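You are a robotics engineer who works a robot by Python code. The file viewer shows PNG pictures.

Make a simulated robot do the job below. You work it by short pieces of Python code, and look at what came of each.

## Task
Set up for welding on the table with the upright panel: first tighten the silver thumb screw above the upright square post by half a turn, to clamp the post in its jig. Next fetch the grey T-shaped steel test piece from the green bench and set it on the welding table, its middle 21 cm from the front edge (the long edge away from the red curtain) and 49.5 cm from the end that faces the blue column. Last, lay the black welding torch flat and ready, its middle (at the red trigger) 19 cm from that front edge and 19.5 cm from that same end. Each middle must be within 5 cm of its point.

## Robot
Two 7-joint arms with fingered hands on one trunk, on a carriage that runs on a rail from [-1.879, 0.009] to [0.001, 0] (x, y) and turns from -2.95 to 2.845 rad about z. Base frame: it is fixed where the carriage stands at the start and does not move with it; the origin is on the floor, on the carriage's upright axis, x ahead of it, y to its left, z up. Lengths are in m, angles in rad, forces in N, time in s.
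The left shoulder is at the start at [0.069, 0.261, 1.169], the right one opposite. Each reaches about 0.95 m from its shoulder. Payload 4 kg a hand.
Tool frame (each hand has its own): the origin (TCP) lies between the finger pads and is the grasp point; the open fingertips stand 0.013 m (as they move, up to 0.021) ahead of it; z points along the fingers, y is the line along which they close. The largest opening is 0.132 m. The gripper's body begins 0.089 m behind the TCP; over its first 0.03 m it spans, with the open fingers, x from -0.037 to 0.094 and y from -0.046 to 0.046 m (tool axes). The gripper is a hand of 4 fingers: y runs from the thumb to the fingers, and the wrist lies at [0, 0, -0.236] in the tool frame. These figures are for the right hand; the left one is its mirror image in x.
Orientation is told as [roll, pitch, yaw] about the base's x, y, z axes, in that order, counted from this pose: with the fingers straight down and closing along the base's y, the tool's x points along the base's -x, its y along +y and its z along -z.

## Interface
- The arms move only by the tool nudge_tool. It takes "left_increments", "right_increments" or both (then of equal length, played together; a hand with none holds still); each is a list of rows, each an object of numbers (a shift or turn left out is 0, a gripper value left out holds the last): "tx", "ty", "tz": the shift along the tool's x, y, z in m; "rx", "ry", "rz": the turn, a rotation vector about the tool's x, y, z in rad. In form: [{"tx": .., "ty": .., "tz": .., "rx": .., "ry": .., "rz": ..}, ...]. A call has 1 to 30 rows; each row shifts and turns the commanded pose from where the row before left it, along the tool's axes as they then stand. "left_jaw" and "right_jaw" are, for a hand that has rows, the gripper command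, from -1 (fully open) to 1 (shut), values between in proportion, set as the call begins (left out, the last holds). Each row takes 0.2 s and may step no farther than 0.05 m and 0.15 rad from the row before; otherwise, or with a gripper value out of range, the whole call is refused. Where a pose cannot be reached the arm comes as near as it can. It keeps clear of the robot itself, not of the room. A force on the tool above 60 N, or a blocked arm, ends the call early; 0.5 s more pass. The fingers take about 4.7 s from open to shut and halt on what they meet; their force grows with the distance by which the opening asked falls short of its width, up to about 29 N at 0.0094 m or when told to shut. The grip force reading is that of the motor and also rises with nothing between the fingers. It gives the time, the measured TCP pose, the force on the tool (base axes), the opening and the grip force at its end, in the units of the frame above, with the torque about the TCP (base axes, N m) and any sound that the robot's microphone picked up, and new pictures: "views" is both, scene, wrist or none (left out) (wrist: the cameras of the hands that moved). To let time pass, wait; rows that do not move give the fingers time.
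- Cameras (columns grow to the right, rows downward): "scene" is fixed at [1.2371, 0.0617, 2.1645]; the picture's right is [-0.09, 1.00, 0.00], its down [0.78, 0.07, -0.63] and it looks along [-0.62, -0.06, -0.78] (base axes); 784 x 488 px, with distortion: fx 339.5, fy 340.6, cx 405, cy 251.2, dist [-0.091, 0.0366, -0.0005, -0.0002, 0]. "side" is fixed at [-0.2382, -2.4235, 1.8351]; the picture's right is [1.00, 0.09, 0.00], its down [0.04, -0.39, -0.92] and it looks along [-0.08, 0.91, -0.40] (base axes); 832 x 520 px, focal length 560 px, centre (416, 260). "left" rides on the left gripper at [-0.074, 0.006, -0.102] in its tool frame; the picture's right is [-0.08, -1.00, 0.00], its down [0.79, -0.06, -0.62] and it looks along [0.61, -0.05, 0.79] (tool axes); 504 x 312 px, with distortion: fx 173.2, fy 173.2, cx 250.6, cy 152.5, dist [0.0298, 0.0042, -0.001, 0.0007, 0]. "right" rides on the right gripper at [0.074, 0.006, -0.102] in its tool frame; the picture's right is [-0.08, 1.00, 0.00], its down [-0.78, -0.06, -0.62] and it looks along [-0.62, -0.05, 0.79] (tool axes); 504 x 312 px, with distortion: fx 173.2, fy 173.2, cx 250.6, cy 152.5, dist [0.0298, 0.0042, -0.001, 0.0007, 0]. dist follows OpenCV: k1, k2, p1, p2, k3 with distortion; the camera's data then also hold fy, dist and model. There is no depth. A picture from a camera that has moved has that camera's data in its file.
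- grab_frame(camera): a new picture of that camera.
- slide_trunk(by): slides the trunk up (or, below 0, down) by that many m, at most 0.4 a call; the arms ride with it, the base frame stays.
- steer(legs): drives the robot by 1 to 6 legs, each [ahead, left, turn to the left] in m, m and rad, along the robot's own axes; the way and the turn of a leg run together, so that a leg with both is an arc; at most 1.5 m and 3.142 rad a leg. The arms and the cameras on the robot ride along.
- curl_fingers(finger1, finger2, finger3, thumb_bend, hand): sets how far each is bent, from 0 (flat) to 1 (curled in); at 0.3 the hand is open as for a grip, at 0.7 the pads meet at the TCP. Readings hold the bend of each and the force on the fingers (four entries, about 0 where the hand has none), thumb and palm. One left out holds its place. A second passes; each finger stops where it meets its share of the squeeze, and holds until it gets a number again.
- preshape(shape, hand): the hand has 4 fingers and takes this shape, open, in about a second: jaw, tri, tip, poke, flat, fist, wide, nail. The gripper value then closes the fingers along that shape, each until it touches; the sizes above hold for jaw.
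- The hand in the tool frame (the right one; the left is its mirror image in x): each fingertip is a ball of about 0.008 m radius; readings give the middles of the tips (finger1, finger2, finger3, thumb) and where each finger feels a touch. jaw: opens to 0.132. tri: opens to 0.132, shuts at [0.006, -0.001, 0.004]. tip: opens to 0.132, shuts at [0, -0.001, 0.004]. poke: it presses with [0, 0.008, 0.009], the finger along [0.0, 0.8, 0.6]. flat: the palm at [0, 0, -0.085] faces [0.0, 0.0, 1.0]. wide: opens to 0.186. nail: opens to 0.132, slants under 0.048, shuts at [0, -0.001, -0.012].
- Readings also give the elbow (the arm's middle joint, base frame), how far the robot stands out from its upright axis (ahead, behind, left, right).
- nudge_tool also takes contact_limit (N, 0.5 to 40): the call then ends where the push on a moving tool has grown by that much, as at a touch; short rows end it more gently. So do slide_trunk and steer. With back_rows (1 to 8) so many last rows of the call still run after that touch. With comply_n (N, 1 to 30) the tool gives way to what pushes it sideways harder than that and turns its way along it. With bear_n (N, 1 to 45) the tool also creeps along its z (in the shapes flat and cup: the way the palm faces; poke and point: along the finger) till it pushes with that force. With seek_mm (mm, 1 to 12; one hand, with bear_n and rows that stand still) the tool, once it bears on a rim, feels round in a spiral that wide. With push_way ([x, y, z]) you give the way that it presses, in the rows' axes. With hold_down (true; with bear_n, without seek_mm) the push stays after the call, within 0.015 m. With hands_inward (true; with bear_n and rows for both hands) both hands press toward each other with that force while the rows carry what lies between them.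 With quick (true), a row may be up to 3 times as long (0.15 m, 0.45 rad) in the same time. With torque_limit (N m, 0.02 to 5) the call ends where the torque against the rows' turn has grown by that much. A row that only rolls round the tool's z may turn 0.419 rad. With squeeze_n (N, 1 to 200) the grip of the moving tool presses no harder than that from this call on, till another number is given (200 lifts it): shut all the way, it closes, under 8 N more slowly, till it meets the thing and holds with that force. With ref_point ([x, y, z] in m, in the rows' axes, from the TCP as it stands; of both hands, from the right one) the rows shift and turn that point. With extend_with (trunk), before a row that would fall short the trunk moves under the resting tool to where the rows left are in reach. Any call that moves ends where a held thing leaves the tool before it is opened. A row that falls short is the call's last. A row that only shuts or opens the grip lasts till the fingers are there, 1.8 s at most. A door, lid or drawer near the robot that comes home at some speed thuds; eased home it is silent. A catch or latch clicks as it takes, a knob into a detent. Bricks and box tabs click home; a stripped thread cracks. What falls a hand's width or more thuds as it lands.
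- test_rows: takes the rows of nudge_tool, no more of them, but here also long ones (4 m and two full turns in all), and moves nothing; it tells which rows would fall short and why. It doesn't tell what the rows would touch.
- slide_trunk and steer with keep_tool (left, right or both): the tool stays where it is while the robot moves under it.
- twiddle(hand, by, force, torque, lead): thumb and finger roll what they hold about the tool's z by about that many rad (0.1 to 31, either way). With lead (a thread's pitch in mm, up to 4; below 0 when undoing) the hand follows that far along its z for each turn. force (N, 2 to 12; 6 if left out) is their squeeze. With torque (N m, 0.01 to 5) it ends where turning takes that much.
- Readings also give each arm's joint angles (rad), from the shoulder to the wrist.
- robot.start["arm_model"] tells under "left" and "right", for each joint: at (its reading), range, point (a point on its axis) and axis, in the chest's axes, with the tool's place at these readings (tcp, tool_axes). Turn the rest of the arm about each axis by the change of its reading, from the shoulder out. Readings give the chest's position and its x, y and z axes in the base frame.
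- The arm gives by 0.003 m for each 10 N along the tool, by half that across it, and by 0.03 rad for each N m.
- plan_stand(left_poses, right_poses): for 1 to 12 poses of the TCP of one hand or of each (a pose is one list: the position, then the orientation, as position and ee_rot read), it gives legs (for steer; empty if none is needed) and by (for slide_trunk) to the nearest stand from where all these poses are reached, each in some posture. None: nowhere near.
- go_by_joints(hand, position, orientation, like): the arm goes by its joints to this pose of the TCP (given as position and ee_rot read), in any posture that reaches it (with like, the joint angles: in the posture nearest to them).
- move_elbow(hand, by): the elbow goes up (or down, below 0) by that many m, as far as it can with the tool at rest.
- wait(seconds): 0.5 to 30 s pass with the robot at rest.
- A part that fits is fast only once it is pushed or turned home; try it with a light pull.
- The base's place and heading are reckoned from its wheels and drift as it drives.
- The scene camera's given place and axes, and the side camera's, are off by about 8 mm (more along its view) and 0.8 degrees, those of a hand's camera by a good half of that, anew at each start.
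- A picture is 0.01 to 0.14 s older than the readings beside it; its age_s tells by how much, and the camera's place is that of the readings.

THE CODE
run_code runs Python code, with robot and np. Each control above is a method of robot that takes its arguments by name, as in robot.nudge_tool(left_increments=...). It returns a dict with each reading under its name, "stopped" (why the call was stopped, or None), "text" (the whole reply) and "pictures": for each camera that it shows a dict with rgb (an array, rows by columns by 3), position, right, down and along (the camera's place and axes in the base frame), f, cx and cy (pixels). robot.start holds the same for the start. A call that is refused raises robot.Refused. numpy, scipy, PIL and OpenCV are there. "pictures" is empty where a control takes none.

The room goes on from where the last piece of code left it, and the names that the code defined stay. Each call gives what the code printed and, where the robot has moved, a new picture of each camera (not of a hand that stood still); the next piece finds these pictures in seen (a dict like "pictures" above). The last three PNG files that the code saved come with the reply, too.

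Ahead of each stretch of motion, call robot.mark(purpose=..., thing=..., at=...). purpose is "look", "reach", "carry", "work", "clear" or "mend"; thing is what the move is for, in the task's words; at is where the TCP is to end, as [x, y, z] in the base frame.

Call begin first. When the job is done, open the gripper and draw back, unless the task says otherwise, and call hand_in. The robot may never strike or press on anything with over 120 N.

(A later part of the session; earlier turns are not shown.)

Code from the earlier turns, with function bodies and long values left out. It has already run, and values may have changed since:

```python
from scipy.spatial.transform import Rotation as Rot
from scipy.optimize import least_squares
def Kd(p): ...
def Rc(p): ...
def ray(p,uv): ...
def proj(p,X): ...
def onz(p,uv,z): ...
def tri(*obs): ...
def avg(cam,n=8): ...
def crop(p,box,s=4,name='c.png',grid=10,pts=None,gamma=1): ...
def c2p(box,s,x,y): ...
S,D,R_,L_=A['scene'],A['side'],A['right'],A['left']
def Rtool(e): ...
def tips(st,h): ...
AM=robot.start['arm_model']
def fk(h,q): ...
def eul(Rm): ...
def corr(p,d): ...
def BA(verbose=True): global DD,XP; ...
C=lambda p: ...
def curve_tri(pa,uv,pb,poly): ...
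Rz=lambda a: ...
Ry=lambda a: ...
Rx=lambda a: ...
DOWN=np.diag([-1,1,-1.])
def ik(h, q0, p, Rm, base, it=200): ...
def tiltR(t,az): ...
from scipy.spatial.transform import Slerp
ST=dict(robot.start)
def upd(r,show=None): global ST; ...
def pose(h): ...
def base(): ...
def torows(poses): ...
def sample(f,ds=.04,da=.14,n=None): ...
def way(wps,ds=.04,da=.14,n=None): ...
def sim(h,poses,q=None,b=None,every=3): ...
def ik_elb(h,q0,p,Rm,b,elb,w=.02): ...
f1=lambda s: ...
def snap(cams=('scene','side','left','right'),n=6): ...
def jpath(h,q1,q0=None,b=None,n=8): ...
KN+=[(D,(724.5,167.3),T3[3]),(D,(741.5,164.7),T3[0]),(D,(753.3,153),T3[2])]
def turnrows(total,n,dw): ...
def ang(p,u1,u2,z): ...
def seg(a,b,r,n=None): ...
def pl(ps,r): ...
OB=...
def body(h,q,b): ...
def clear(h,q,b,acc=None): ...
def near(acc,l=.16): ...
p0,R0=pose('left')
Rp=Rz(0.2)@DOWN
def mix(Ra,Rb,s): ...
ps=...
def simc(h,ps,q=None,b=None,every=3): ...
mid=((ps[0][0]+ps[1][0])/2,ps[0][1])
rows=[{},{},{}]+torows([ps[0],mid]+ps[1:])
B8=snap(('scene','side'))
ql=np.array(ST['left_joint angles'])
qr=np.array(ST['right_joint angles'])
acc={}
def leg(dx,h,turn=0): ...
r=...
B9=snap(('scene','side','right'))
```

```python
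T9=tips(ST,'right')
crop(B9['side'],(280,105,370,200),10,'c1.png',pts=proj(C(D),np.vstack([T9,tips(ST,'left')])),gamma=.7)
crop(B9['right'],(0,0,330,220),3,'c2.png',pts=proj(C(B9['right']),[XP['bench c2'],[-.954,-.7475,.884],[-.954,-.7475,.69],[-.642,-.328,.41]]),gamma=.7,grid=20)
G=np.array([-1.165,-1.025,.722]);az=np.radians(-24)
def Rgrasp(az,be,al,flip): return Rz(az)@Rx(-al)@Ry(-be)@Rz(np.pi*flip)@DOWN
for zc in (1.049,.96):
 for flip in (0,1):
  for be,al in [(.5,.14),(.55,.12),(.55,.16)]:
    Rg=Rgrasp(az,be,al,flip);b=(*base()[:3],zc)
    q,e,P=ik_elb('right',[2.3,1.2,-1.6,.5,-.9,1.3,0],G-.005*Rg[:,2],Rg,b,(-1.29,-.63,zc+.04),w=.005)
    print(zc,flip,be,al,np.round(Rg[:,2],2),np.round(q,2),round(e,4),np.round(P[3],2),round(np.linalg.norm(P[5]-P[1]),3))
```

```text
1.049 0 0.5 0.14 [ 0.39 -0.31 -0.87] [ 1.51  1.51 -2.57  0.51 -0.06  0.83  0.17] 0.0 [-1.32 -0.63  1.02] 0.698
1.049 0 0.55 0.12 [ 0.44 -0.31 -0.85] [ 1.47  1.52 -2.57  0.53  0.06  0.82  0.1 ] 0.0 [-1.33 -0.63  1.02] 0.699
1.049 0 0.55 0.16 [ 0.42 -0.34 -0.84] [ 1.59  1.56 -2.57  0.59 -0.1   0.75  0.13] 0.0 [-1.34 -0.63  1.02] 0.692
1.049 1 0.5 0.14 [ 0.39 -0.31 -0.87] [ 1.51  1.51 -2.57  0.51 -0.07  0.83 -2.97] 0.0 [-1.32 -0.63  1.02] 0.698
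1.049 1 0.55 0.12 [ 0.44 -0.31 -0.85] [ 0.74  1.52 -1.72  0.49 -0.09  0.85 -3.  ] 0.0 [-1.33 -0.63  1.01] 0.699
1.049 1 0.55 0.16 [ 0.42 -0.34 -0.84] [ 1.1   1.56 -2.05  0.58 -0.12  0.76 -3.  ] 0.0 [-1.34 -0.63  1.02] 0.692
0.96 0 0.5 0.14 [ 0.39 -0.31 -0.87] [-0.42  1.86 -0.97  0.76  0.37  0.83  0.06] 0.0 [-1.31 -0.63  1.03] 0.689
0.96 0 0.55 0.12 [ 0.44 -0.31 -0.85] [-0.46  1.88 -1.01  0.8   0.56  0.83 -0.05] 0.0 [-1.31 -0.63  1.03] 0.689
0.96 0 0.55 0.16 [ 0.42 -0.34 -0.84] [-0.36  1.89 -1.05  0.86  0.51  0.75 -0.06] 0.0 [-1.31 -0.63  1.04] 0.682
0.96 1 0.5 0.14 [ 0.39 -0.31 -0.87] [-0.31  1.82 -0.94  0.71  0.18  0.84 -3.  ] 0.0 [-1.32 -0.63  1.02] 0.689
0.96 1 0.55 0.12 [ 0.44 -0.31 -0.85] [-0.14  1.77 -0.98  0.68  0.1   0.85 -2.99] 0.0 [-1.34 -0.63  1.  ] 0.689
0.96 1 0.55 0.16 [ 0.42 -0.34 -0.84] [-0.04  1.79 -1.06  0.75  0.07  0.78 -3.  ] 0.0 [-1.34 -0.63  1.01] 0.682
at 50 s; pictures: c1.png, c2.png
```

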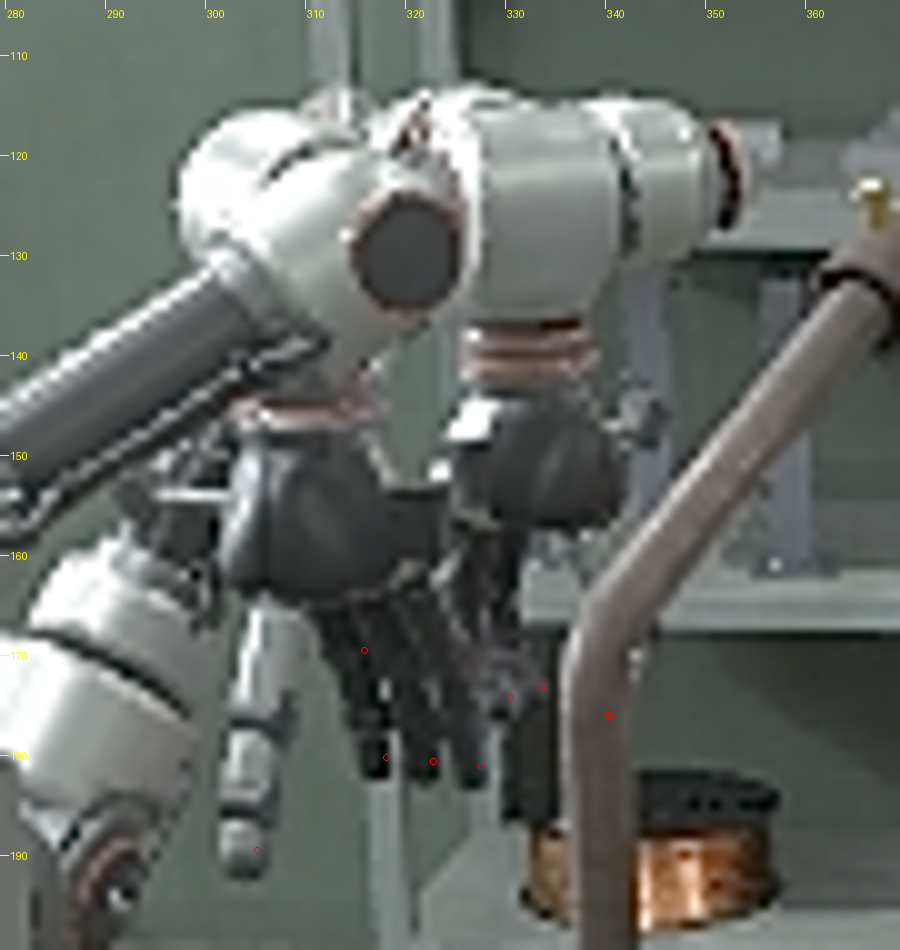

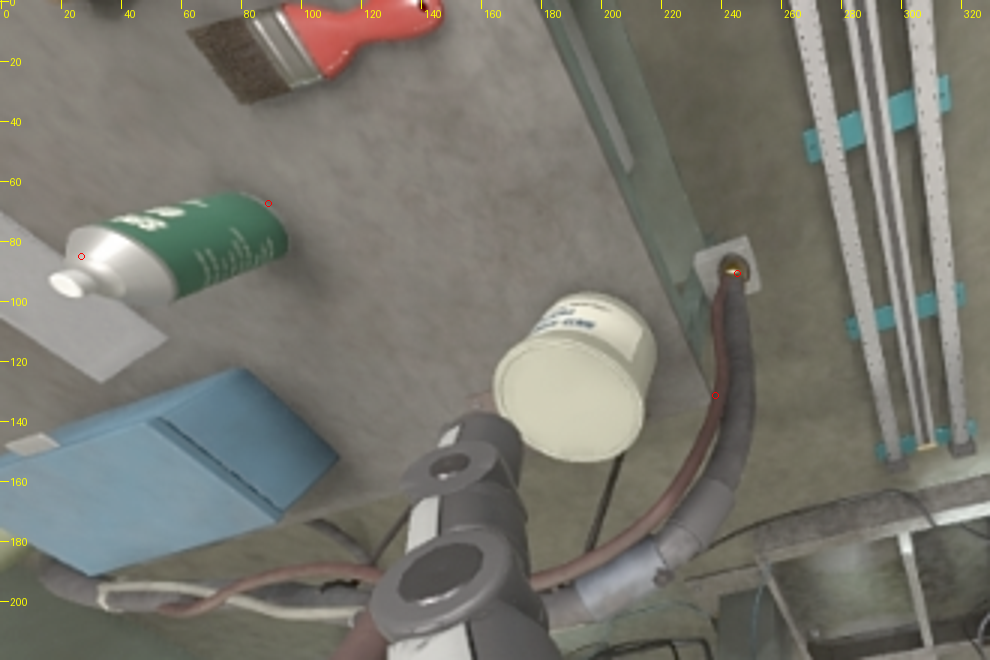

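```python
OB['can']=pl([(-.935,-.77,.7),(-.935,-.77,.86)],.035)
Rg=Rgrasp(az,.55,.11,0);PGt=G-.005*Rg[:,2]
p0,R0=pose('right');PRE=PGt+np.array([-.02,.02,.085])
ps=way([(p0,R0),(np.array([-1.06,-.68,1.01]),mix(R0,Rg,.6)),(PRE,Rg)],ds=.045)
ps2=way([ps[-1],(PGt,Rg)],ds=.025)
q=simc('right',ps+ps2[1:]);print(len(ps),len(ps2))
print(robot.test_rows(right_increments=torows(ps+ps2[1:]))['text'])
```

```text
0 [-0.847 -0.222  1.215] [ 2.37  0.4  -1.7   1.22 -0.92  1.99  2.49] 0.0 elb [-1.05 -0.44  1.3 ]
3 [-0.901 -0.332  1.173] [ 2.48  0.74 -1.84  1.56 -0.98  1.9   2.43] 0.0 elb [-1.14 -0.53  1.28]
6 [-0.953 -0.44   1.127] [ 2.61  1.06 -1.97  1.76 -1.13  1.9   2.29] 0.0 elb [-1.23 -0.59  1.22]
9 [-1.003 -0.548  1.076] [ 2.73  1.39 -2.06  1.84 -1.37  1.97  2.06] 0.0 elb [-1.31 -0.63  1.13]
11 [-1.034 -0.62   1.041] [ 2.56  1.61 -1.84  1.83 -1.57  2.01  1.84] 0.0083 elb [-1.35 -0.63  1.06]
12 [-1.05  -0.656  1.023] [ 2.47  1.7  -1.74  1.8  -1.65  2.01  1.71] 0.0 elb [-1.37 -0.62  1.03]
15 [-1.094 -0.762  0.965] [ 2.38  1.88 -1.68  1.64 -1.81  1.84  1.36] 0.0 elb [-1.41 -0.6   0.99]
18 [-1.136 -0.867  0.902] [ 2.36  1.95 -1.75  1.34 -1.85  1.6   1.04] 0.0 elb [-1.43 -0.59  0.97]
21 [-1.175 -0.97   0.834] [ 2.47  1.89 -1.95  0.86 -1.75  1.34  0.68] 0.0 elb [-1.4  -0.6   0.97]
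24 [-1.177 -1.014  0.769] [ 2.86  1.81 -2.52  0.47 -1.52  1.15  0.41] 0.0 elb [-1.35 -0.62  0.97]
25 [-1.172 -1.019  0.747] [ 2.97  1.84 -2.57  0.39 -1.62  1.15  0.36] 0.0359 elb [-1.35 -0.62  0.96]
26 [-1.167 -1.024  0.726] [ 2.97  1.86 -2.57  0.31 -1.73  1.15  0.3 ] 0.1091 elb [-1.35 -0.62  0.96]
{'can': (0.13, 'right fing'), 'bench': (0.007, 'right fing')}
23 5
right hand would fall short: row 11, 12, 13 (row 11: joint 1, 6 at its end (1 is at the shoulder); short by 0.022 m and 0.017 rad; another posture of the arm reaches the last pose; with extend_with the robot looks for a place from which the rows are in reach)
right fingertips at the last pose, as now bent (base frame): [[-1.153, -0.952, 0.7], [-1.134, -0.958, 0.712], [-1.116, -0.965, 0.724], [-1.195, -1.094, 0.729]]
at 50 s; pictures: scene, side
```

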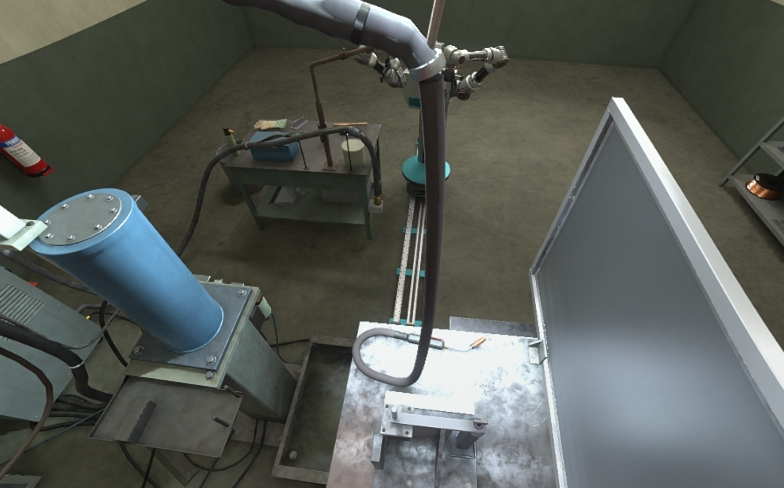

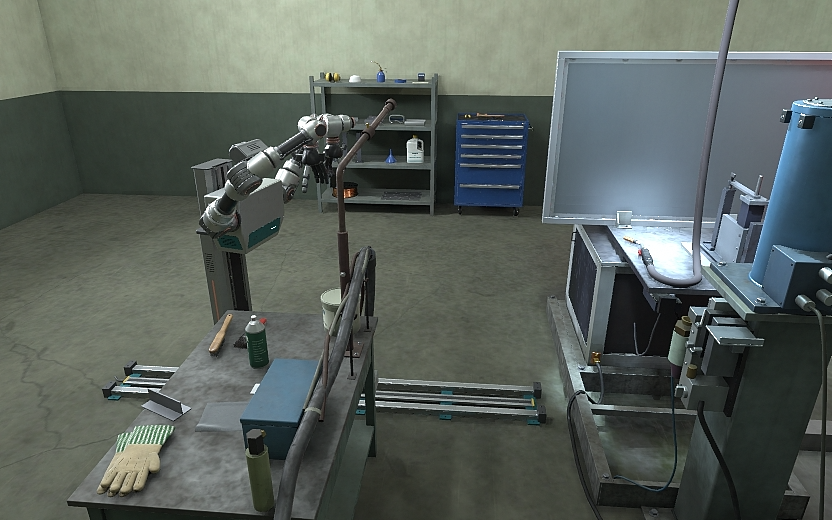

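```python
def ik_fix(h,q0,p,Rm,b,j,val):
    c=np.array([b[0],b[1],b[3]]);B=Rz(b[2]);rg=np.array(AM[h]['range'])
    def res(q):
        x,Rr,P,_=fk(h,q)
        return np.r_[B@x+c-p,.3*Rot.from_matrix(Rm@(B@Rr).T).as_rotvec(),.05*(q[j]-val)]
    s=least_squares(res,np.clip(q0,rg[:,0]+1e-3,rg[:,1]-1e-3),bounds=(rg[:,0],rg[:,1]))
    return s.x,np.linalg.norm(s.fun[:6]),fk(h,s.x)[2]@B.T+c
qr=np.array(ST['right_joint angles'])
for q5 in (-2.6,-2.2,-1.8,-1.4,-1.,-.6,-.2):
  for seed in ([1,1.2,-1.5,.5,q5,1.3,.3],[-.3,1.8,-.5,.5,q5,1.3,.3]):
    qg,e,P=ik_fix('right',seed,PGt,Rg,base(),4,q5)
    qp,e2,P2=ik_fix('right',qg,PRE,Rg,base(),4,q5)
    acc={}
    for s in np.linspace(0,1,21): clear('right',qr+(qp-qr)*s,base(),acc)
    print(np.round(qg,2),round(e,4),np.round(P[3],2),'| pre',np.round(qp,2),round(e2,4),near(acc,.12))
```

```text
[ 0.59  1.28  0.96  0.03 -2.6   1.14  0.13] 0.0044 [-1.3  -0.63  0.99] | pre [ 0.23  1.13  1.26  0.71 -2.6   1.56  0.36] 0.0 {'boom': (0.012, 'right fing'), 'bhose': (0.073, 'right fing'), 'can': (0.017, 'right fing'), 'bench': (0.107, 'right fing'), 'box': (0.067, 'right fing')}
[ 0.37  1.17  1.13  0.33 -2.6   1.26  0.22] 0.0 [-1.3  -0.62  0.94] | pre [ 0.23  1.13  1.26  0.71 -2.6   1.56  0.36] 0.0 {'boom': (0.012, 'right fing'), 'bhose': (0.073, 'right fing'), 'can': (0.017, 'right fing'), 'bench': (0.107, 'right fing'), 'box': (0.067, 'right fing')}
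[ 0.3   1.23  0.79  0.26 -2.2   1.2   0.24] 0.0 [-1.31 -0.62  0.96] | pre [-0.06  1.21  1.11  0.65 -2.2   1.44  0.45] 0.0 {'boom': (0.018, 'right fing'), 'bhose': (0.041, 'right fing'), 'can': (-0.022, 'right fing'), 'bucket': (0.117, 'right fing'), 'bench': (0.082, 'right fing'), 'box': (0.07, 'right fing')}
[ 0.3   1.23  0.79  0.26 -2.2   1.2   0.24] 0.0 [-1.31 -0.62  0.96] | pre [-0.06  1.21  1.11  0.65 -2.2   1.44  0.45] 0.0 {'boom': (0.018, 'right fing'), 'bhose': (0.041, 'right fing'), 'can': (-0.022, 'right fing'), 'bucket': (0.117, 'right fing'), 'bench': (0.082, 'right fing'), 'box': (0.07, 'right fing')}
[ 0.25  1.27  0.43  0.23 -1.8   1.14  0.25] 0.0 [-1.31 -0.62  0.96] | pre [-0.38  1.29  1.    0.62 -1.8   1.3   0.5 ] 0.0 {'boom': (0.02, 'right fore'), 'bhose': (0.038, 'right fing'), 'can': (-0.053, 'right wrist'), 'bucket': (0.058, 'right fing'), 'bench': (0.038, 'right fing'), 'box': (0.094, 'right fing')}
[ 0.25  1.27  0.43  0.23 -1.8   1.14  0.25] 0.0 [-1.31 -0.62  0.96] | pre [-0.38  1.29  1.    0.62 -1.8   1.3   0.5 ] 0.0 {'boom': (0.02, 'right fore'), 'bhose': (0.038, 'right fing'), 'can': (-0.053, 'right wrist'), 'bucket': (0.058, 'right fing'), 'bench': (0.038, 'right fing'), 'box': (0.094, 'right fing')}
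[ 0.22  1.31  0.06  0.22 -1.4   1.09  0.25] 0.0 [-1.31 -0.63  0.97] | pre [-0.79  1.35  0.99  0.61 -1.4   1.17  0.5 ] 0.0 {'boom': (0.007, 'right fore'), 'bhose': (0.049, 'right fing'), 'can': (-0.085, 'right wrist'), 'bucket': (0.002, 'right fing'), 'bench': (-0.007, 'right fing'), 'box': (0.106, 'right fore')}
[ 0.22  1.31  0.06  0.22 -1.4   1.09  0.25] 0.0 [-1.31 -0.63  0.97] | pre [-0.79  1.35  0.99  0.61 -1.4   1.17  0.5 ] 0.0 {'boom': (0.007, 'right fore'), 'bhose': (0.049, 'right fing'), 'can': (-0.085, 'right wrist'), 'bucket': (0.002, 'right fing'), 'bench': (-0.007, 'right fing'), 'box': (0.106, 'right fore')}
[ 0.19  1.36 -0.31  0.25 -1.    1.04  0.25] 0.0 [-1.31 -0.63  0.97] | pre [-1.15  1.4   1.05  0.6  -1.08  1.08  0.45] 0.0032 {'boom': (0.002, 'right fore'), 'bhose': (0.052, 'right wrist'), 'can': (-0.08, 'right fore'), 'bucket': (-0.019, 'right fing'), 'bench': (-0.014, 'right fing'), 'box': (0.116, 'right fore')}
[ 0.19  1.36 -0.31  0.25 -1.    1.04  0.25] 0.0 [-1.31 -0.63  0.97] | pre [-1.15  1.4   1.05  0.6  -1.08  1.08  0.45] 0.0032 {'boom': (0.002, 'right fore'), 'bhose': (0.052, 'right wrist'), 'can': (-0.08, 'right fore'), 'bucket': (-0.019, 'right fing'), 'bench': (-0.014, 'right fing'), 'box': (0.116, 'right fore')}
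[ 0.18  1.42 -0.69  0.32 -0.6   0.98  0.23] 0.0 [-1.32 -0.63  0.98] | pre [-1.15  1.49  0.83  0.46 -0.8   1.09  0.34] 0.0159 {'boom': (0.0, 'right fore'), 'bhose': (0.045, 'right fore'), 'can': (-0.074, 'right wrist'), 'bucket': (-0.025, 'right fing'), 'bench': (-0.014, 'right fing'), 'box': (0.115, 'right fore')}
[ 0.18  1.42 -0.69  0.32 -0.6   0.98  0.23] 0.0 [-1.32 -0.63  0.98] | pre [-1.15  1.49  0.83  0.46 -0.8   1.09  0.34] 0.0159 {'boom': (0.0, 'right fore'), 'bhose': (0.045, 'right fore'), 'can': (-0.074, 'right wrist'), 'bucket': (-0.025, 'right fing'), 'bench': (-0.014, 'right fing'), 'box': (0.115, 'right fore')}
[ 0.43  1.49 -1.31  0.42 -0.2   0.9   0.17] 0.0 [-1.33 -0.63  1.  ] | pre [ 0.5   1.78 -1.39  0.79 -0.2   0.82  0.24] 0.0 {'boom': (0.022, 'right fore'), 'bhose': (0.07, 'right fing'), 'can': (-0.065, 'right wrist'), 'bucket': (0.035, 'right fing'), 'bench': (0.026, 'right fing'), 'box': (0.112, 'right fing')}
[ 0.43  1.49 -1.31  0.42 -0.2   0.9   0.17] 0.0 [-1.33 -0.63  1.  ] | pre [ 0.5   1.78 -1.39  0.79 -0.2   0.82  0.24] 0.0 {'boom': (0.022, 'right fore'), 'bhose': (0.07, 'right fing'), 'can': (-0.065, 'right wrist'), 'bucket': (0.035, 'right fing'), 'bench': (0.026, 'right fing'), 'box': (0.112, 'right fing')}
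at 50 s; pictures: none, as the robot has not moved
```

```python
PRE=PGt+np.array([0,0,.095])
cands={}
for nm,via,ex,m in [('a',[-1.04,-.66,.98],.0,.6),('b',[-1.04,-.66,.99],.3,.7),('c',[-1.0,-.72,1.0],.2,.7),('d',[-.95,-.72,1.03],.0,.5),('e',[-1.05,-.55,.95],.2,.7),('f',[-.92,-.75,1.05],.2,.6),('g',[-1.04,-.68,1.0],.45,.8)]:
    ps=way([(p0,R0),(np.array(via),tiltR(ex,-.8)@mix(R0,Rg,m)),(PRE,Rg)],ds=.045);cands[nm]=ps
    q=simc('right',ps,every=0)
    print(nm,len(ps),np.round(q,2),robot.test_rows(right_increments=torows(ps))['text'].split('\n')[0])
```

```text
{'can': (0.1, 'right fing'), 'bench': (0.117, 'right fing')}
a 23 [ 2.39  1.63 -2.57  0.43 -0.97  1.1   0.4 ] every row is in reach
{'can': (0.106, 'right fing'), 'bench': (0.117, 'right fing')}
b 23 [ 2.39  1.63 -2.57  0.43 -0.97  1.1   0.4 ] every row is in reach
{'can': (0.086, 'right fing'), 'bench': (0.117, 'right fing')}
c 23 [ 2.39  1.63 -2.57  0.43 -0.97  1.1   0.4 ] every row is in reach
{'can': (0.084, 'right fing'), 'bench': (0.117, 'right fing')}
d 23 [ 2.39  1.63 -2.57  0.43 -0.97  1.1   0.4 ] every row is in reach
{'can': (0.116, 'right fing'), 'bench': (0.117, 'right fing')}
e 23 [ 2.39  1.63 -2.57  0.43 -0.97  1.1   0.4 ] every row is in reach
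{'can': (0.087, 'right fing'), 'bench': (0.117, 'right fing')}
f 24 [ 2.39  1.63 -2.56  0.44 -0.98  1.1   0.4 ] every row is in reach
{'can': (0.11, 'right fing'), 'bench': (0.117, 'right fing')}
g 23 [ 2.39  1.63 -2.57  0.43 -0.97  1.1   0.4 ] every row is in reach
at 50 s; pictures: scene, side
```

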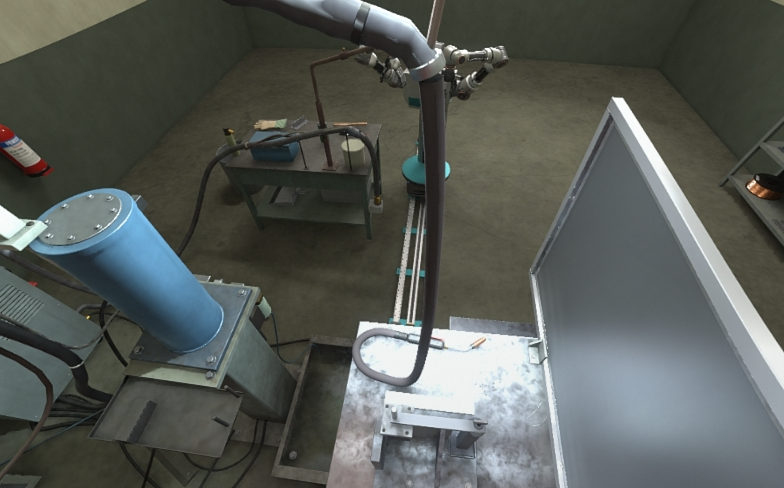

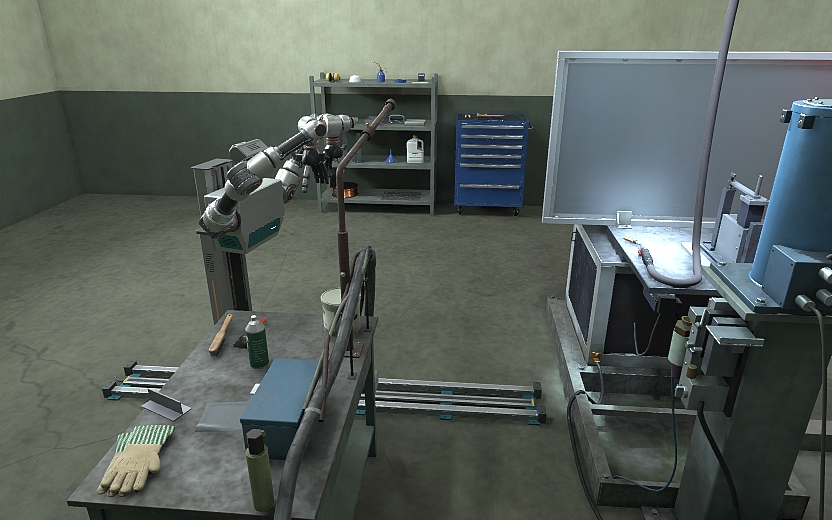

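```python
r=upd(robot.nudge_tool(right_increments=torows(cands['b']),right_jaw=0.3),'right')
B10=snap(('scene','side','right'))
T10=tips(ST,'right')
def Tmodel(c,a,L=.15,Wd=.07,H=.045,Rm=None):
    m=np.array([[-L/2,0,H],[L/2,0,H],[L/2,Wd/2,0],[L/2,-Wd/2,0],[-L/2,-Wd/2,0],[-L/2,Wd/2,0],[-L/2,0,0],[L/2,0,0]])
    return np.array(c)+m@(Rz(a) if Rm is None else Rm).T
TM=Tmodel([-1.165,-1.025,.693],az)
crop(B10['right'],(150,0,370,200),5,'c1.png',pts=proj(C(B10['right']),np.vstack([TM,T10])),gamma=.7)
crop(B10['side'],(90,300,220,435),8,'c2.png',pts=proj(C(D),np.vstack([TM,T10])),gamma=.7)
```

```text
t 55.7 stopped None base [-1.276, 0.0083, -0.243] chest [-1.2754, 0.006, 1.049]
  right {'position': [-1.1627, -1.0228, 0.8206], 'ee_rot': [-0.127, -0.552, -0.354], 'force': [0.0, -0.2, -0.8], 'wrist_torque': [0.0, 0.0, -0.01], 'finger_gap': 0.046, 'grasp_force': 0.2, 'shape': 'jaw', 'bend': [0.56, 0.56, 0.56, 0.56], 'finger forces': [0.1, 0.0, 0.1, 0.1, 0.0, 0.0], 'fingertips': [[0.0231, 0.0303, 0.006], [-0.0004, 0.0313, 0.0062], [-0.0228, 0.0303, 0.0068], [0.0002, -0.0326, 0.0035]], 'joint angles': [2.452, 1.644, -2.58, 0.454, -1.023, 1.1, 0.414], 'elbow': [-1.3461, -0.6265, 1.0248]}
['right hand out of reach, approached as far as the arm can: row 22 (row 22: joint 3 at its end (1 is at the shoulder); short by 0.007 m and 0.0 rad)', "right joints allow a turn about the tool's z of: [2.443, -3.316]"]
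at 56 s; pictures: scene, right, side, c1.png, c2.png
```

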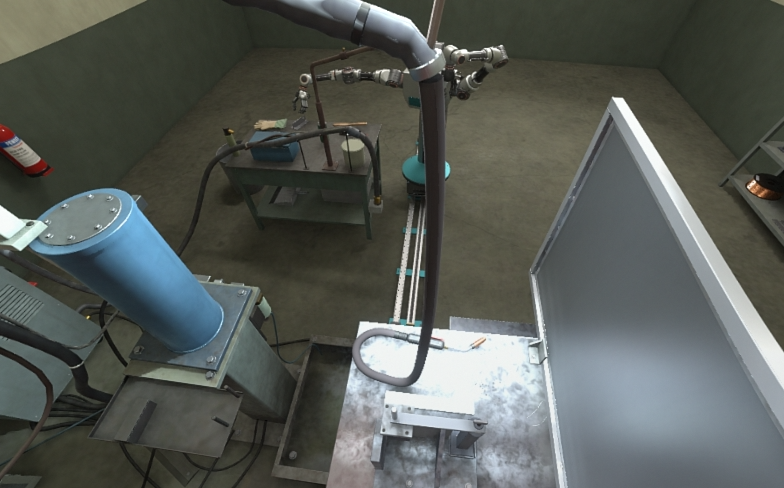

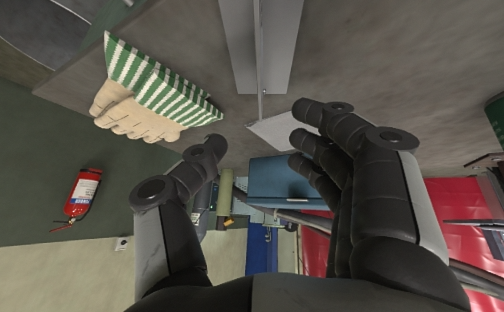

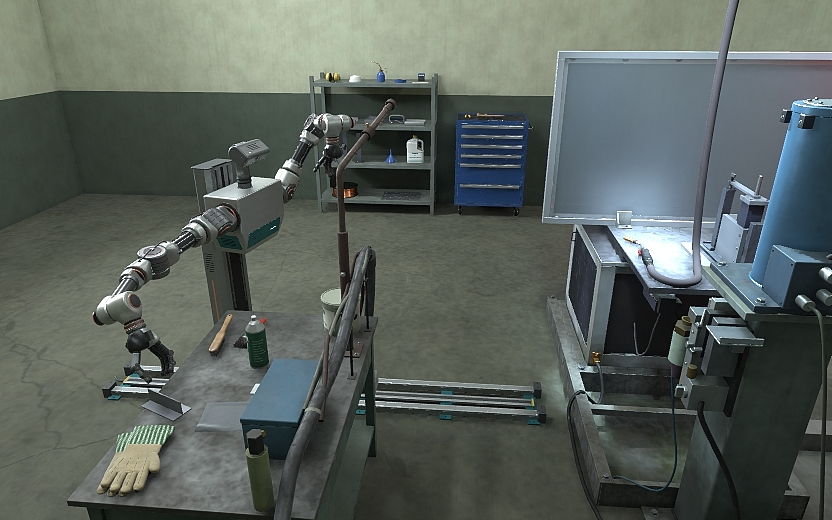

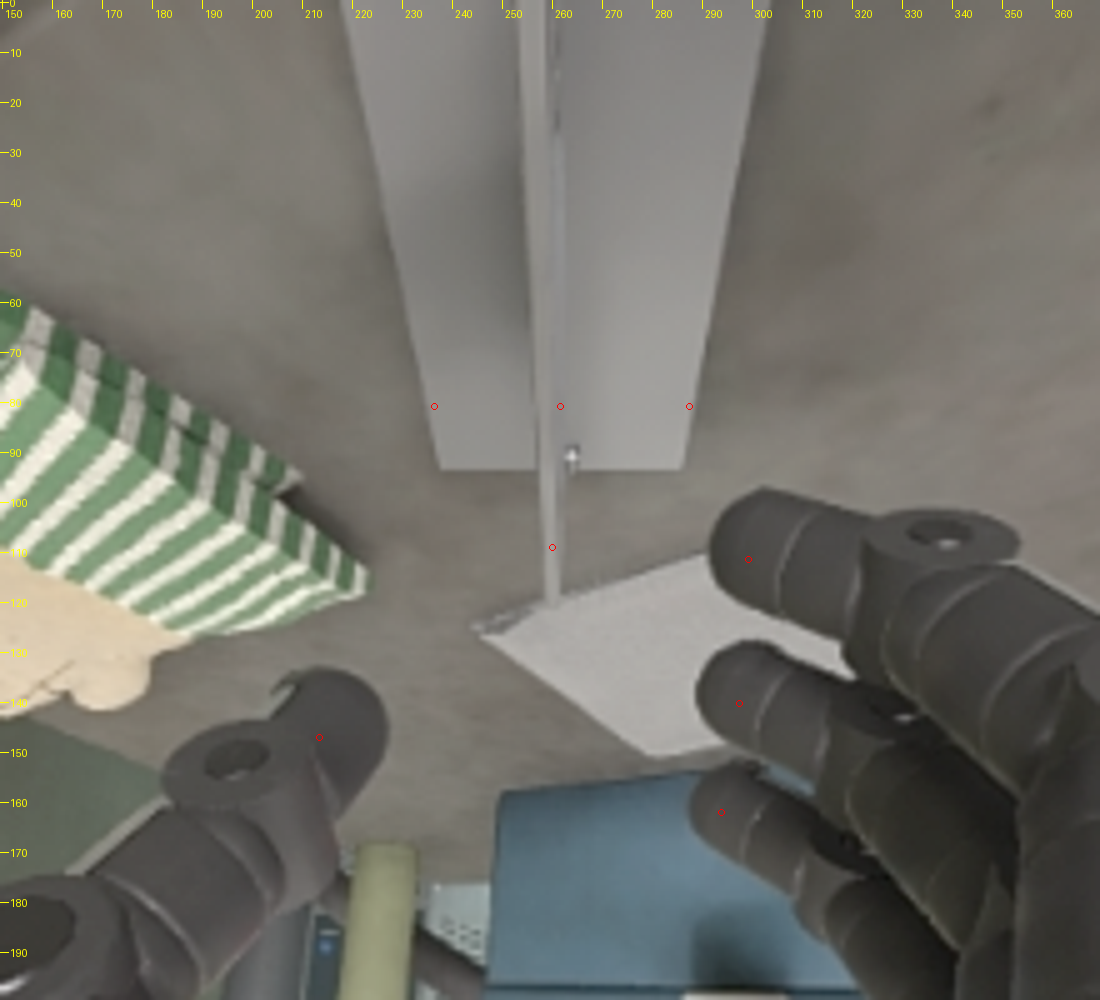

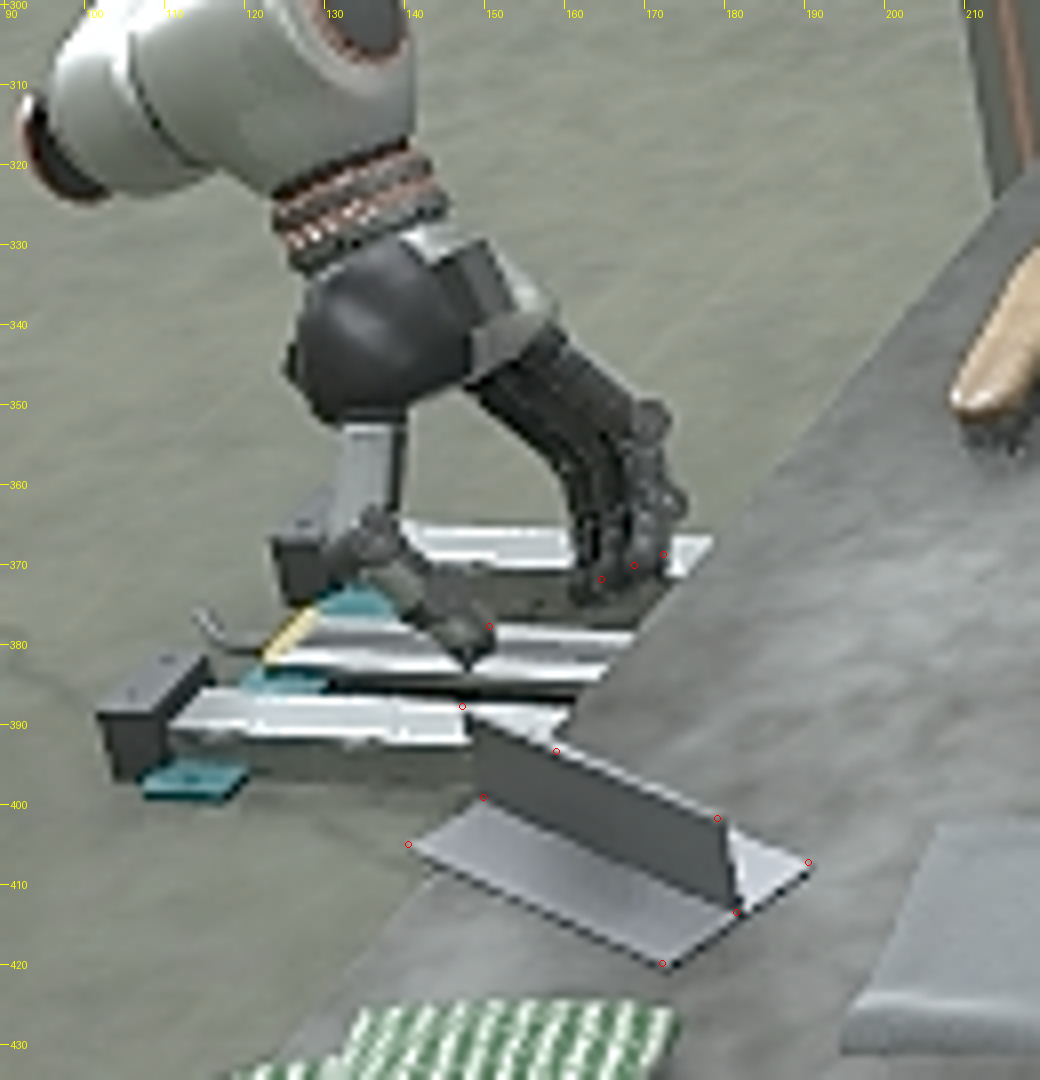

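```python
R10=B10['right']
# refine the right camera on its own fingertips
KN+=[(R10,(304,110.5),T10[0]),(R10,(300,139),T10[1]),(R10,(297,161),T10[2]),(R10,(215,145),T10[3])]
BA(False);print(DD['right'],[np.round(proj(C(p),X)-uv,1) for p,uv,X in KN[-4:]])
off=np.array([148,378.8])-proj(C(D),T10[3]);print('side offset',off)
def dline(p,A_,B_,uv):
    o,d=ray(p,uv);n=np.cross(A_-o,B_-o);return p['f']*d@n/np.linalg.norm(n)
def res(x):
    M=Tmodel(x[:3],x[3],x[4],x[5],x[6]);r=[];c=C(R10)
    for i,uv in [(1,(260,120)),(2,(286.2,93.3)),(3,(237.7,93.3))]: r+=list(proj(c,M[i])-uv)
    r+=[dline(c,M[2],M[5],(303.6,0)),dline(c,M[3],M[4],(217.6,0)),dline(c,M[0],M[1],(256,0))]
    for i,uv in [(0,(147.7,388.3)),(1,(180,401.6)),(2,(190.8,407.7)),(3,(172.7,420.3)),(4,(140.5,405))]: r+=list(proj(C(D),M[i])+off-uv)
    return np.array(r)
s=least_squares(res,[-1.165,-1.025,.693,az,.15,.07,.045]);print(s.x,np.degrees(s.x[3]),np.round(s.fun,1))
TX=s.x
print('tips in T frame',(T10-TX[:3])@Rz(TX[3]))
```

```text
[-0.0061  0.0005  0.0002 -0.0008  0.002   0.0008] [array([-1.1, -0.9]), array([0.7, 0. ]), array([-0.4,  0.2]), array([0.5, 0.9])]
side offset [-2.6864  1.0048]
[-1.1501 -1.0334  0.7025 -0.4143  0.1485  0.0696  0.0439] -23.736589299218405 [ 0.2  0.3  0.1  0.2  0.1 -0.  -0.2 -0.3 -0.1 -0.3  0.1 -0.7  0.7 -0.3 -0.1 -0.3 -0.1  0.   0.6]
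tips in T frame [[-0.032   0.033   0.0976]
 [-0.0119  0.0352  0.1097]
 [ 0.0074  0.0353  0.121 ]
 [-0.0143 -0.0281  0.1185]]
at 56 s; pictures: none, as the robot has not moved
```

```python
robot.mark(purpose='reach',thing='grey T-shaped steel test piece',at=[-1.163,-1.023,0.735])
r=upd(robot.slide_trunk(by=-0.086,contact_limit=8),'right')
if r['stopped'] is None:
    r=upd(robot.nudge_tool(right_increments=[{},{}],right_jaw=1),'right')
B11=snap(('side','right'))
print('tips in T frame',(tips(ST,'right')-TX[:3])@Rz(TX[3]))
crop(B11['right'],(150,0,370,200),5,'c1.png',pts=proj(C(B11['right']),Tmodel(TX[:3],*TX[3:])),gamma=.7)
crop(B11['side'],(90,320,220,435),8,'c2.png',pts=proj(C(D),TM),gamma=.7)
```

```text
t 61.5 stopped None base [-1.276, 0.0083, -0.243] chest [-1.2758, 0.0062, 0.9635]
  right {'position': [-1.165, -1.0223, 0.7354], 'ee_rot': [-0.127, -0.552, -0.354], 'force': [-0.8, 1.1, 0.1], 'wrist_torque': [0.02, 0.01, 0.03], 'finger_gap': 0.046, 'grasp_force': 0.0, 'shape': 'jaw', 'bend': [0.56, 0.56, 0.56, 0.56], 'finger forces': [0.0, 0.0, 0.1, 0.0, 0.0, 0.1], 'fingertips': [[0.0231, 0.0303, 0.006], [-0.0004, 0.0313, 0.0062], [-0.0228, 0.0303, 0.0068], [0.0002, -0.0326, 0.0035]], 'joint angles': [2.409, 1.639, -2.56, 0.454, -0.997, 1.096, 0.412], 'elbow': [-1.3488, -0.6309, 0.9423]}
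t 63.9 stopped None base [-1.276, 0.0083, -0.243] chest [-1.2757, 0.0058, 0.9635]
  right {'position': [-1.1649, -1.022, 0.7341], 'ee_rot': [-0.123, -0.554, -0.354], 'force': [1.5, -2.5, 0.1], 'mean force': [-0.06, -0.24, -0.04], 'wrist_torque': [0.11, -0.04, -0.01], 'finger_gap': 0.0018, 'grasp_force': 28.7, 'shape': 'jaw', 'bend': [0.71, 0.72, 0.72, 0.68], 'finger forces': [9.3, 8.3, 7.3, 0.1, 25.7, 0.0], 'fingertips': [[0.0229, 0.0059, 0.0044], [0.0003, 0.0042, 0.0046], [-0.0233, 0.0031, 0.004], [0.0004, -0.0115, 0.0029]], 'touch': [[0.0235, -0.0004, 0.0056], [0.0004, -0.0011, 0.0046], [-0.0236, -0.0021, 0.0044], [-0.0001, -0.0054, 0.0015]], 'joint angles': [2.407, 1.639, -2.564, 0.454, -0.993, 1.096, 0.412], 'elbow': [-1.3488, -0.6309, 0.9423]}
['left_mean force: [0.19, 0.01, -0.02]', 'right_mean force: [-0.06, -0.24, -0.04]', 'right_touch: [[0.0235, -0.0004, 0.0056], [0.0004, -0.0011, 0.0046], [-0.0236, -0.0021, 0.0044], [-0.0001, -0.0054, 0.0015]]', "right joints allow a turn about the tool's z of: [2.443, -3.316]"]
tips in T frame [[-0.0352  0.0088  0.0152]
 [-0.0159  0.0082  0.0271]
 [ 0.0038  0.0084  0.0401]
 [-0.0169 -0.0073  0.0301]]
at 64 s; pictures: scene, right, left, side, c1.png, c2.png
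```

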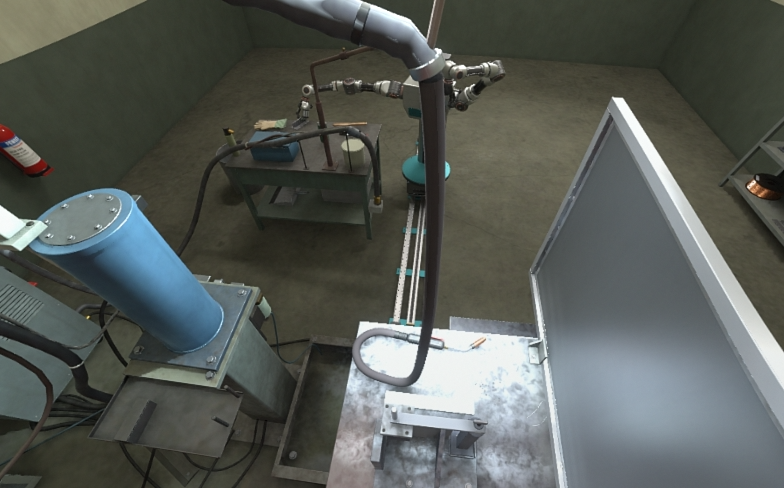

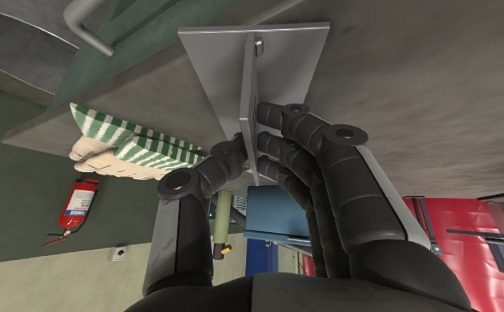

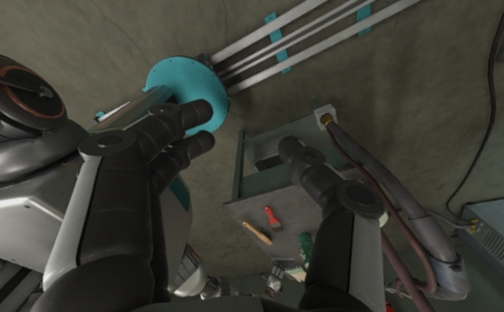

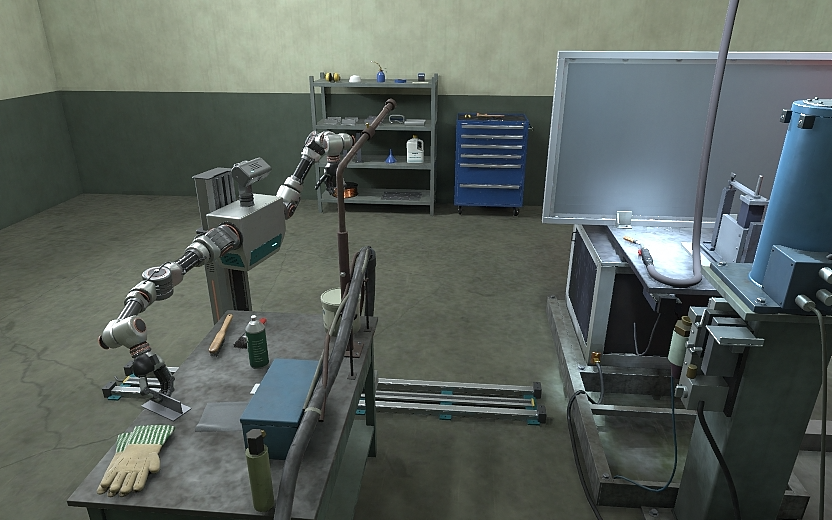

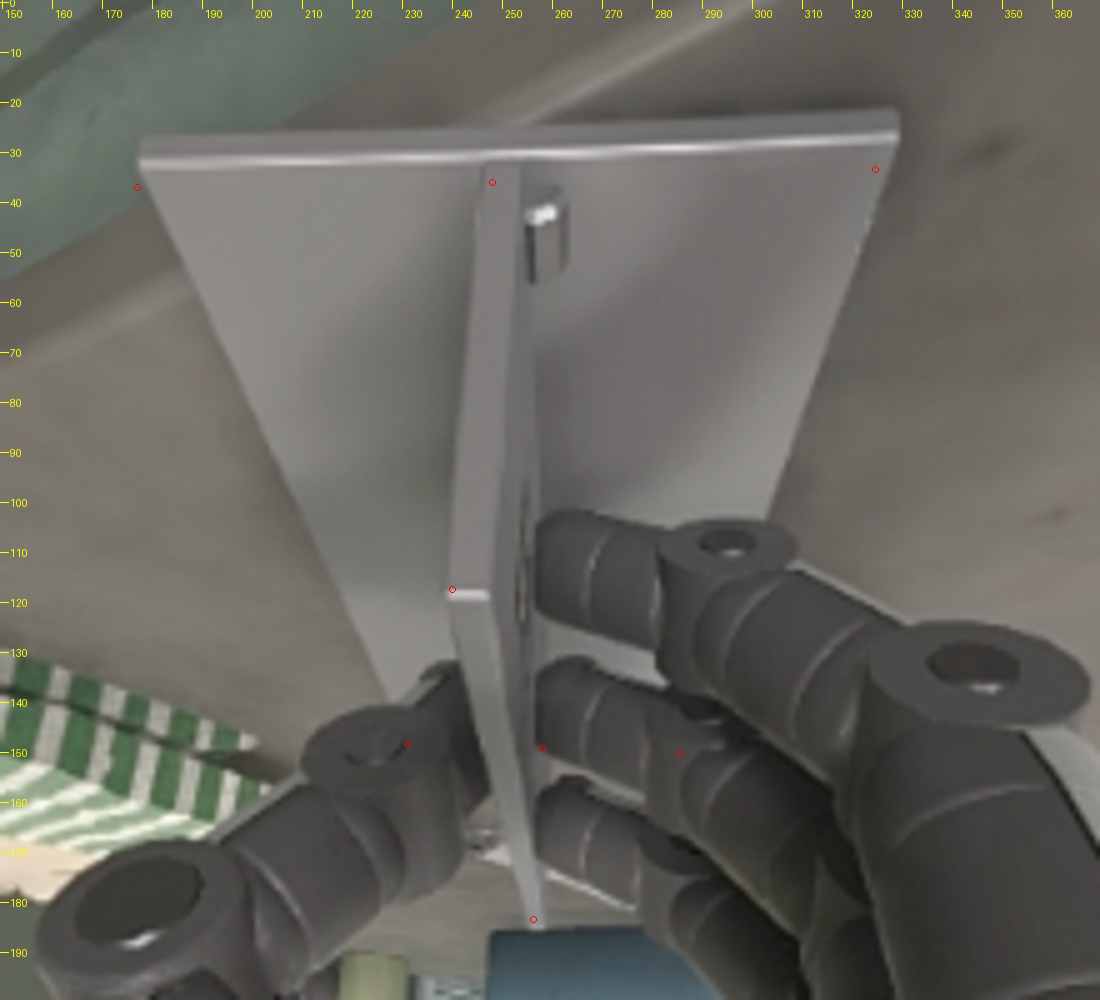

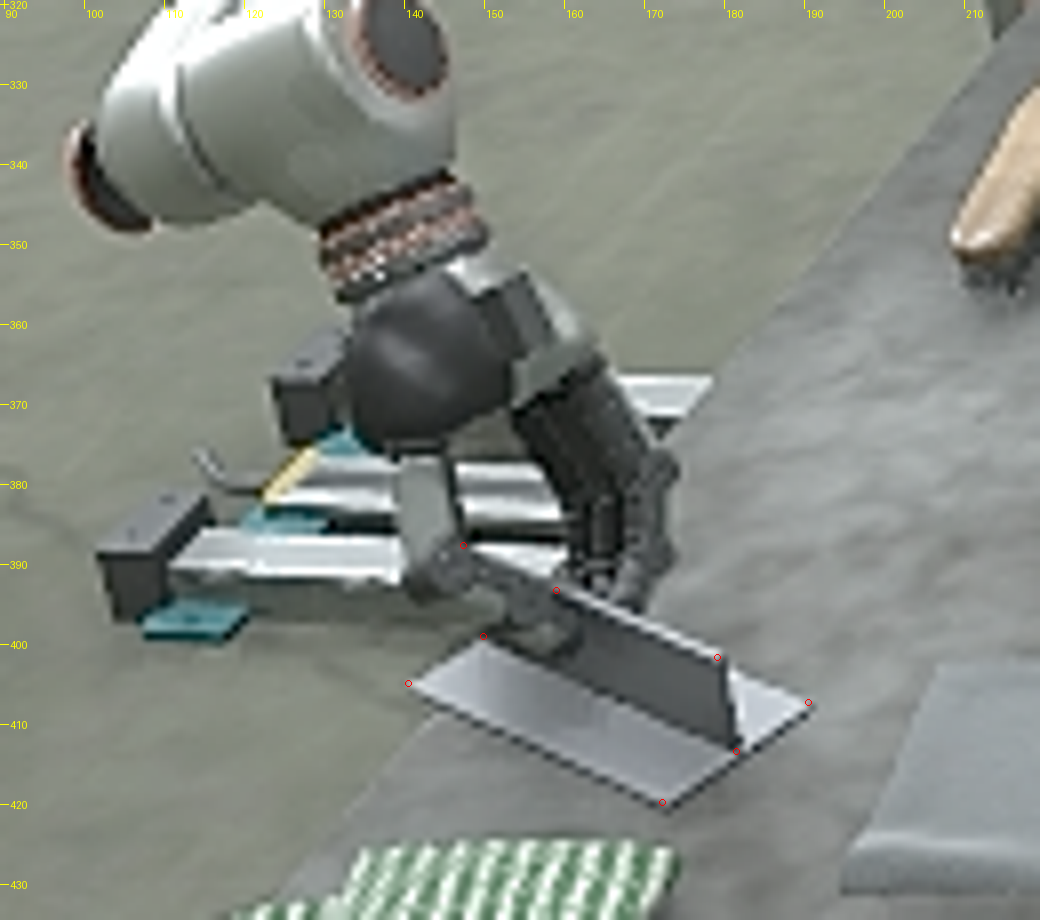

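```python
robot.mark(purpose='carry',thing='grey T-shaped steel test piece',at=[0.752,0.283,0.832])
r=upd(robot.slide_trunk(by=0.088),'right')
B12=snap(('side','right'))
crop(B12['right'],(150,0,370,200),5,'c1.png',gamma=.7)
p0,R0=pose('right');Rcar=Rz(.2)@R0
ps=way([(p0,R0),(np.array([-1.07,-.72,1.02]),Rz(.08)@R0),(np.array([-.79,-.23,1.12]),Rcar)],ds=.043)
q=simc('right',ps);print(len(ps))
print(robot.test_rows(right_increments=torows(ps))['text'])
acc={}
for hd in np.linspace(-.243,.45,10): clear('right',q,(-1.276,0,hd,1.05),acc)
for x in np.linspace(0,-1.27,60): clear('left',ql,(x,0,.45,1.05),acc);clear('right',q,(x,0,.45,1.05),acc)
print('drive',near(acc))
```

```text
t 65.5 stopped None base [-1.276, 0.0083, -0.243] chest [-1.2762, 0.0054, 1.0516]
  right {'position': [-1.1641, -1.023, 0.8208], 'ee_rot': [-0.124, -0.55, -0.355], 'force': [-0.2, -0.2, -5.4], 'wrist_torque': [0.03, 0.01, 0.04], 'finger_gap': 0.0017, 'grasp_force': 28.8, 'shape': 'jaw', 'bend': [0.71, 0.71, 0.72, 0.68], 'finger forces': [8.7, 7.9, 8.6, 0.0, 24.3, 0.0], 'fingertips': [[0.0225, 0.0046, 0.0053], [0.0002, 0.0045, 0.0052], [-0.0232, 0.004, 0.0047], [0.0005, -0.0111, 0.0022]], 'touch': [[0.023, 0.0006, 0.0055], [-0.0001, -0.0011, 0.0034], [-0.0234, -0.001, 0.0039], [0.0003, -0.0043, 0.0036]], 'joint angles': [2.417, 1.642, -2.553, 0.456, -1.016, 1.1, 0.415], 'elbow': [-1.3473, -0.6292, 1.0292]}
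['right_touch: [[0.023, 0.0006, 0.0055], [-0.0001, -0.0011, 0.0034], [-0.0234, -0.001, 0.0039], [0.0003, -0.0043, 0.0036]]']
0 [-1.164 -1.023  0.821] [ 2.2   1.63 -2.43  0.47 -0.92  1.07  0.41] 0.0001 elb [-1.35 -0.63  1.03]
3 [-1.141 -0.928  0.898] [ 2.13  1.89 -1.7   1.1  -1.64  1.35  0.88] 0.0 elb [-1.43 -0.6   1.  ]
6 [-1.111 -0.83   0.968] [ 2.1   1.94 -1.51  1.49 -1.71  1.55  1.17] 0.0 elb [-1.45 -0.59  1.  ]
9 [-1.071 -0.724  1.019] [ 2.11  1.88 -1.41  1.78 -1.68  1.71  1.48] 0.0 elb [-1.43 -0.6   1.01]
12 [-1.024 -0.614  1.054] [ 2.12  1.72 -1.35  2.   -1.6   1.8   1.84] 0.0 elb [-1.39 -0.62  1.05]
15 [-0.968 -0.507  1.083] [ 2.13  1.42 -1.34  2.08 -1.54  1.85  2.21] 0.0 elb [-1.29 -0.63  1.1 ]
18 [-0.905 -0.401  1.105] [ 2.19  1.06 -1.41  2.04 -1.5   1.83  2.51] 0.0 elb [-1.18 -0.61  1.18]
21 [-0.838 -0.298  1.117] [ 2.21  0.72 -1.49  1.87 -1.5   1.76  2.67] 0.0 elb [-1.09 -0.54  1.23]
23 [-0.79 -0.23  1.12] [ 2.2   0.5  -1.52  1.71 -1.52  1.72  2.7 ] 0.0 elb [-1.04 -0.48  1.25]
{'can': (0.149, 'right fing'), 'bench': (0.116, 'right fing')}
24
every row is in reach
right fingertips at the last pose, as now bent (base frame): [[-0.807, -0.221, 1.101], [-0.788, -0.224, 1.113], [-0.768, -0.228, 1.125], [-0.792, -0.239, 1.117]]
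drive {'bhose': (0.104, 'right upper'), 'panel': (0.086, 'left fore')}
at 66 s; pictures: scene, right, left, side, c1.png
```

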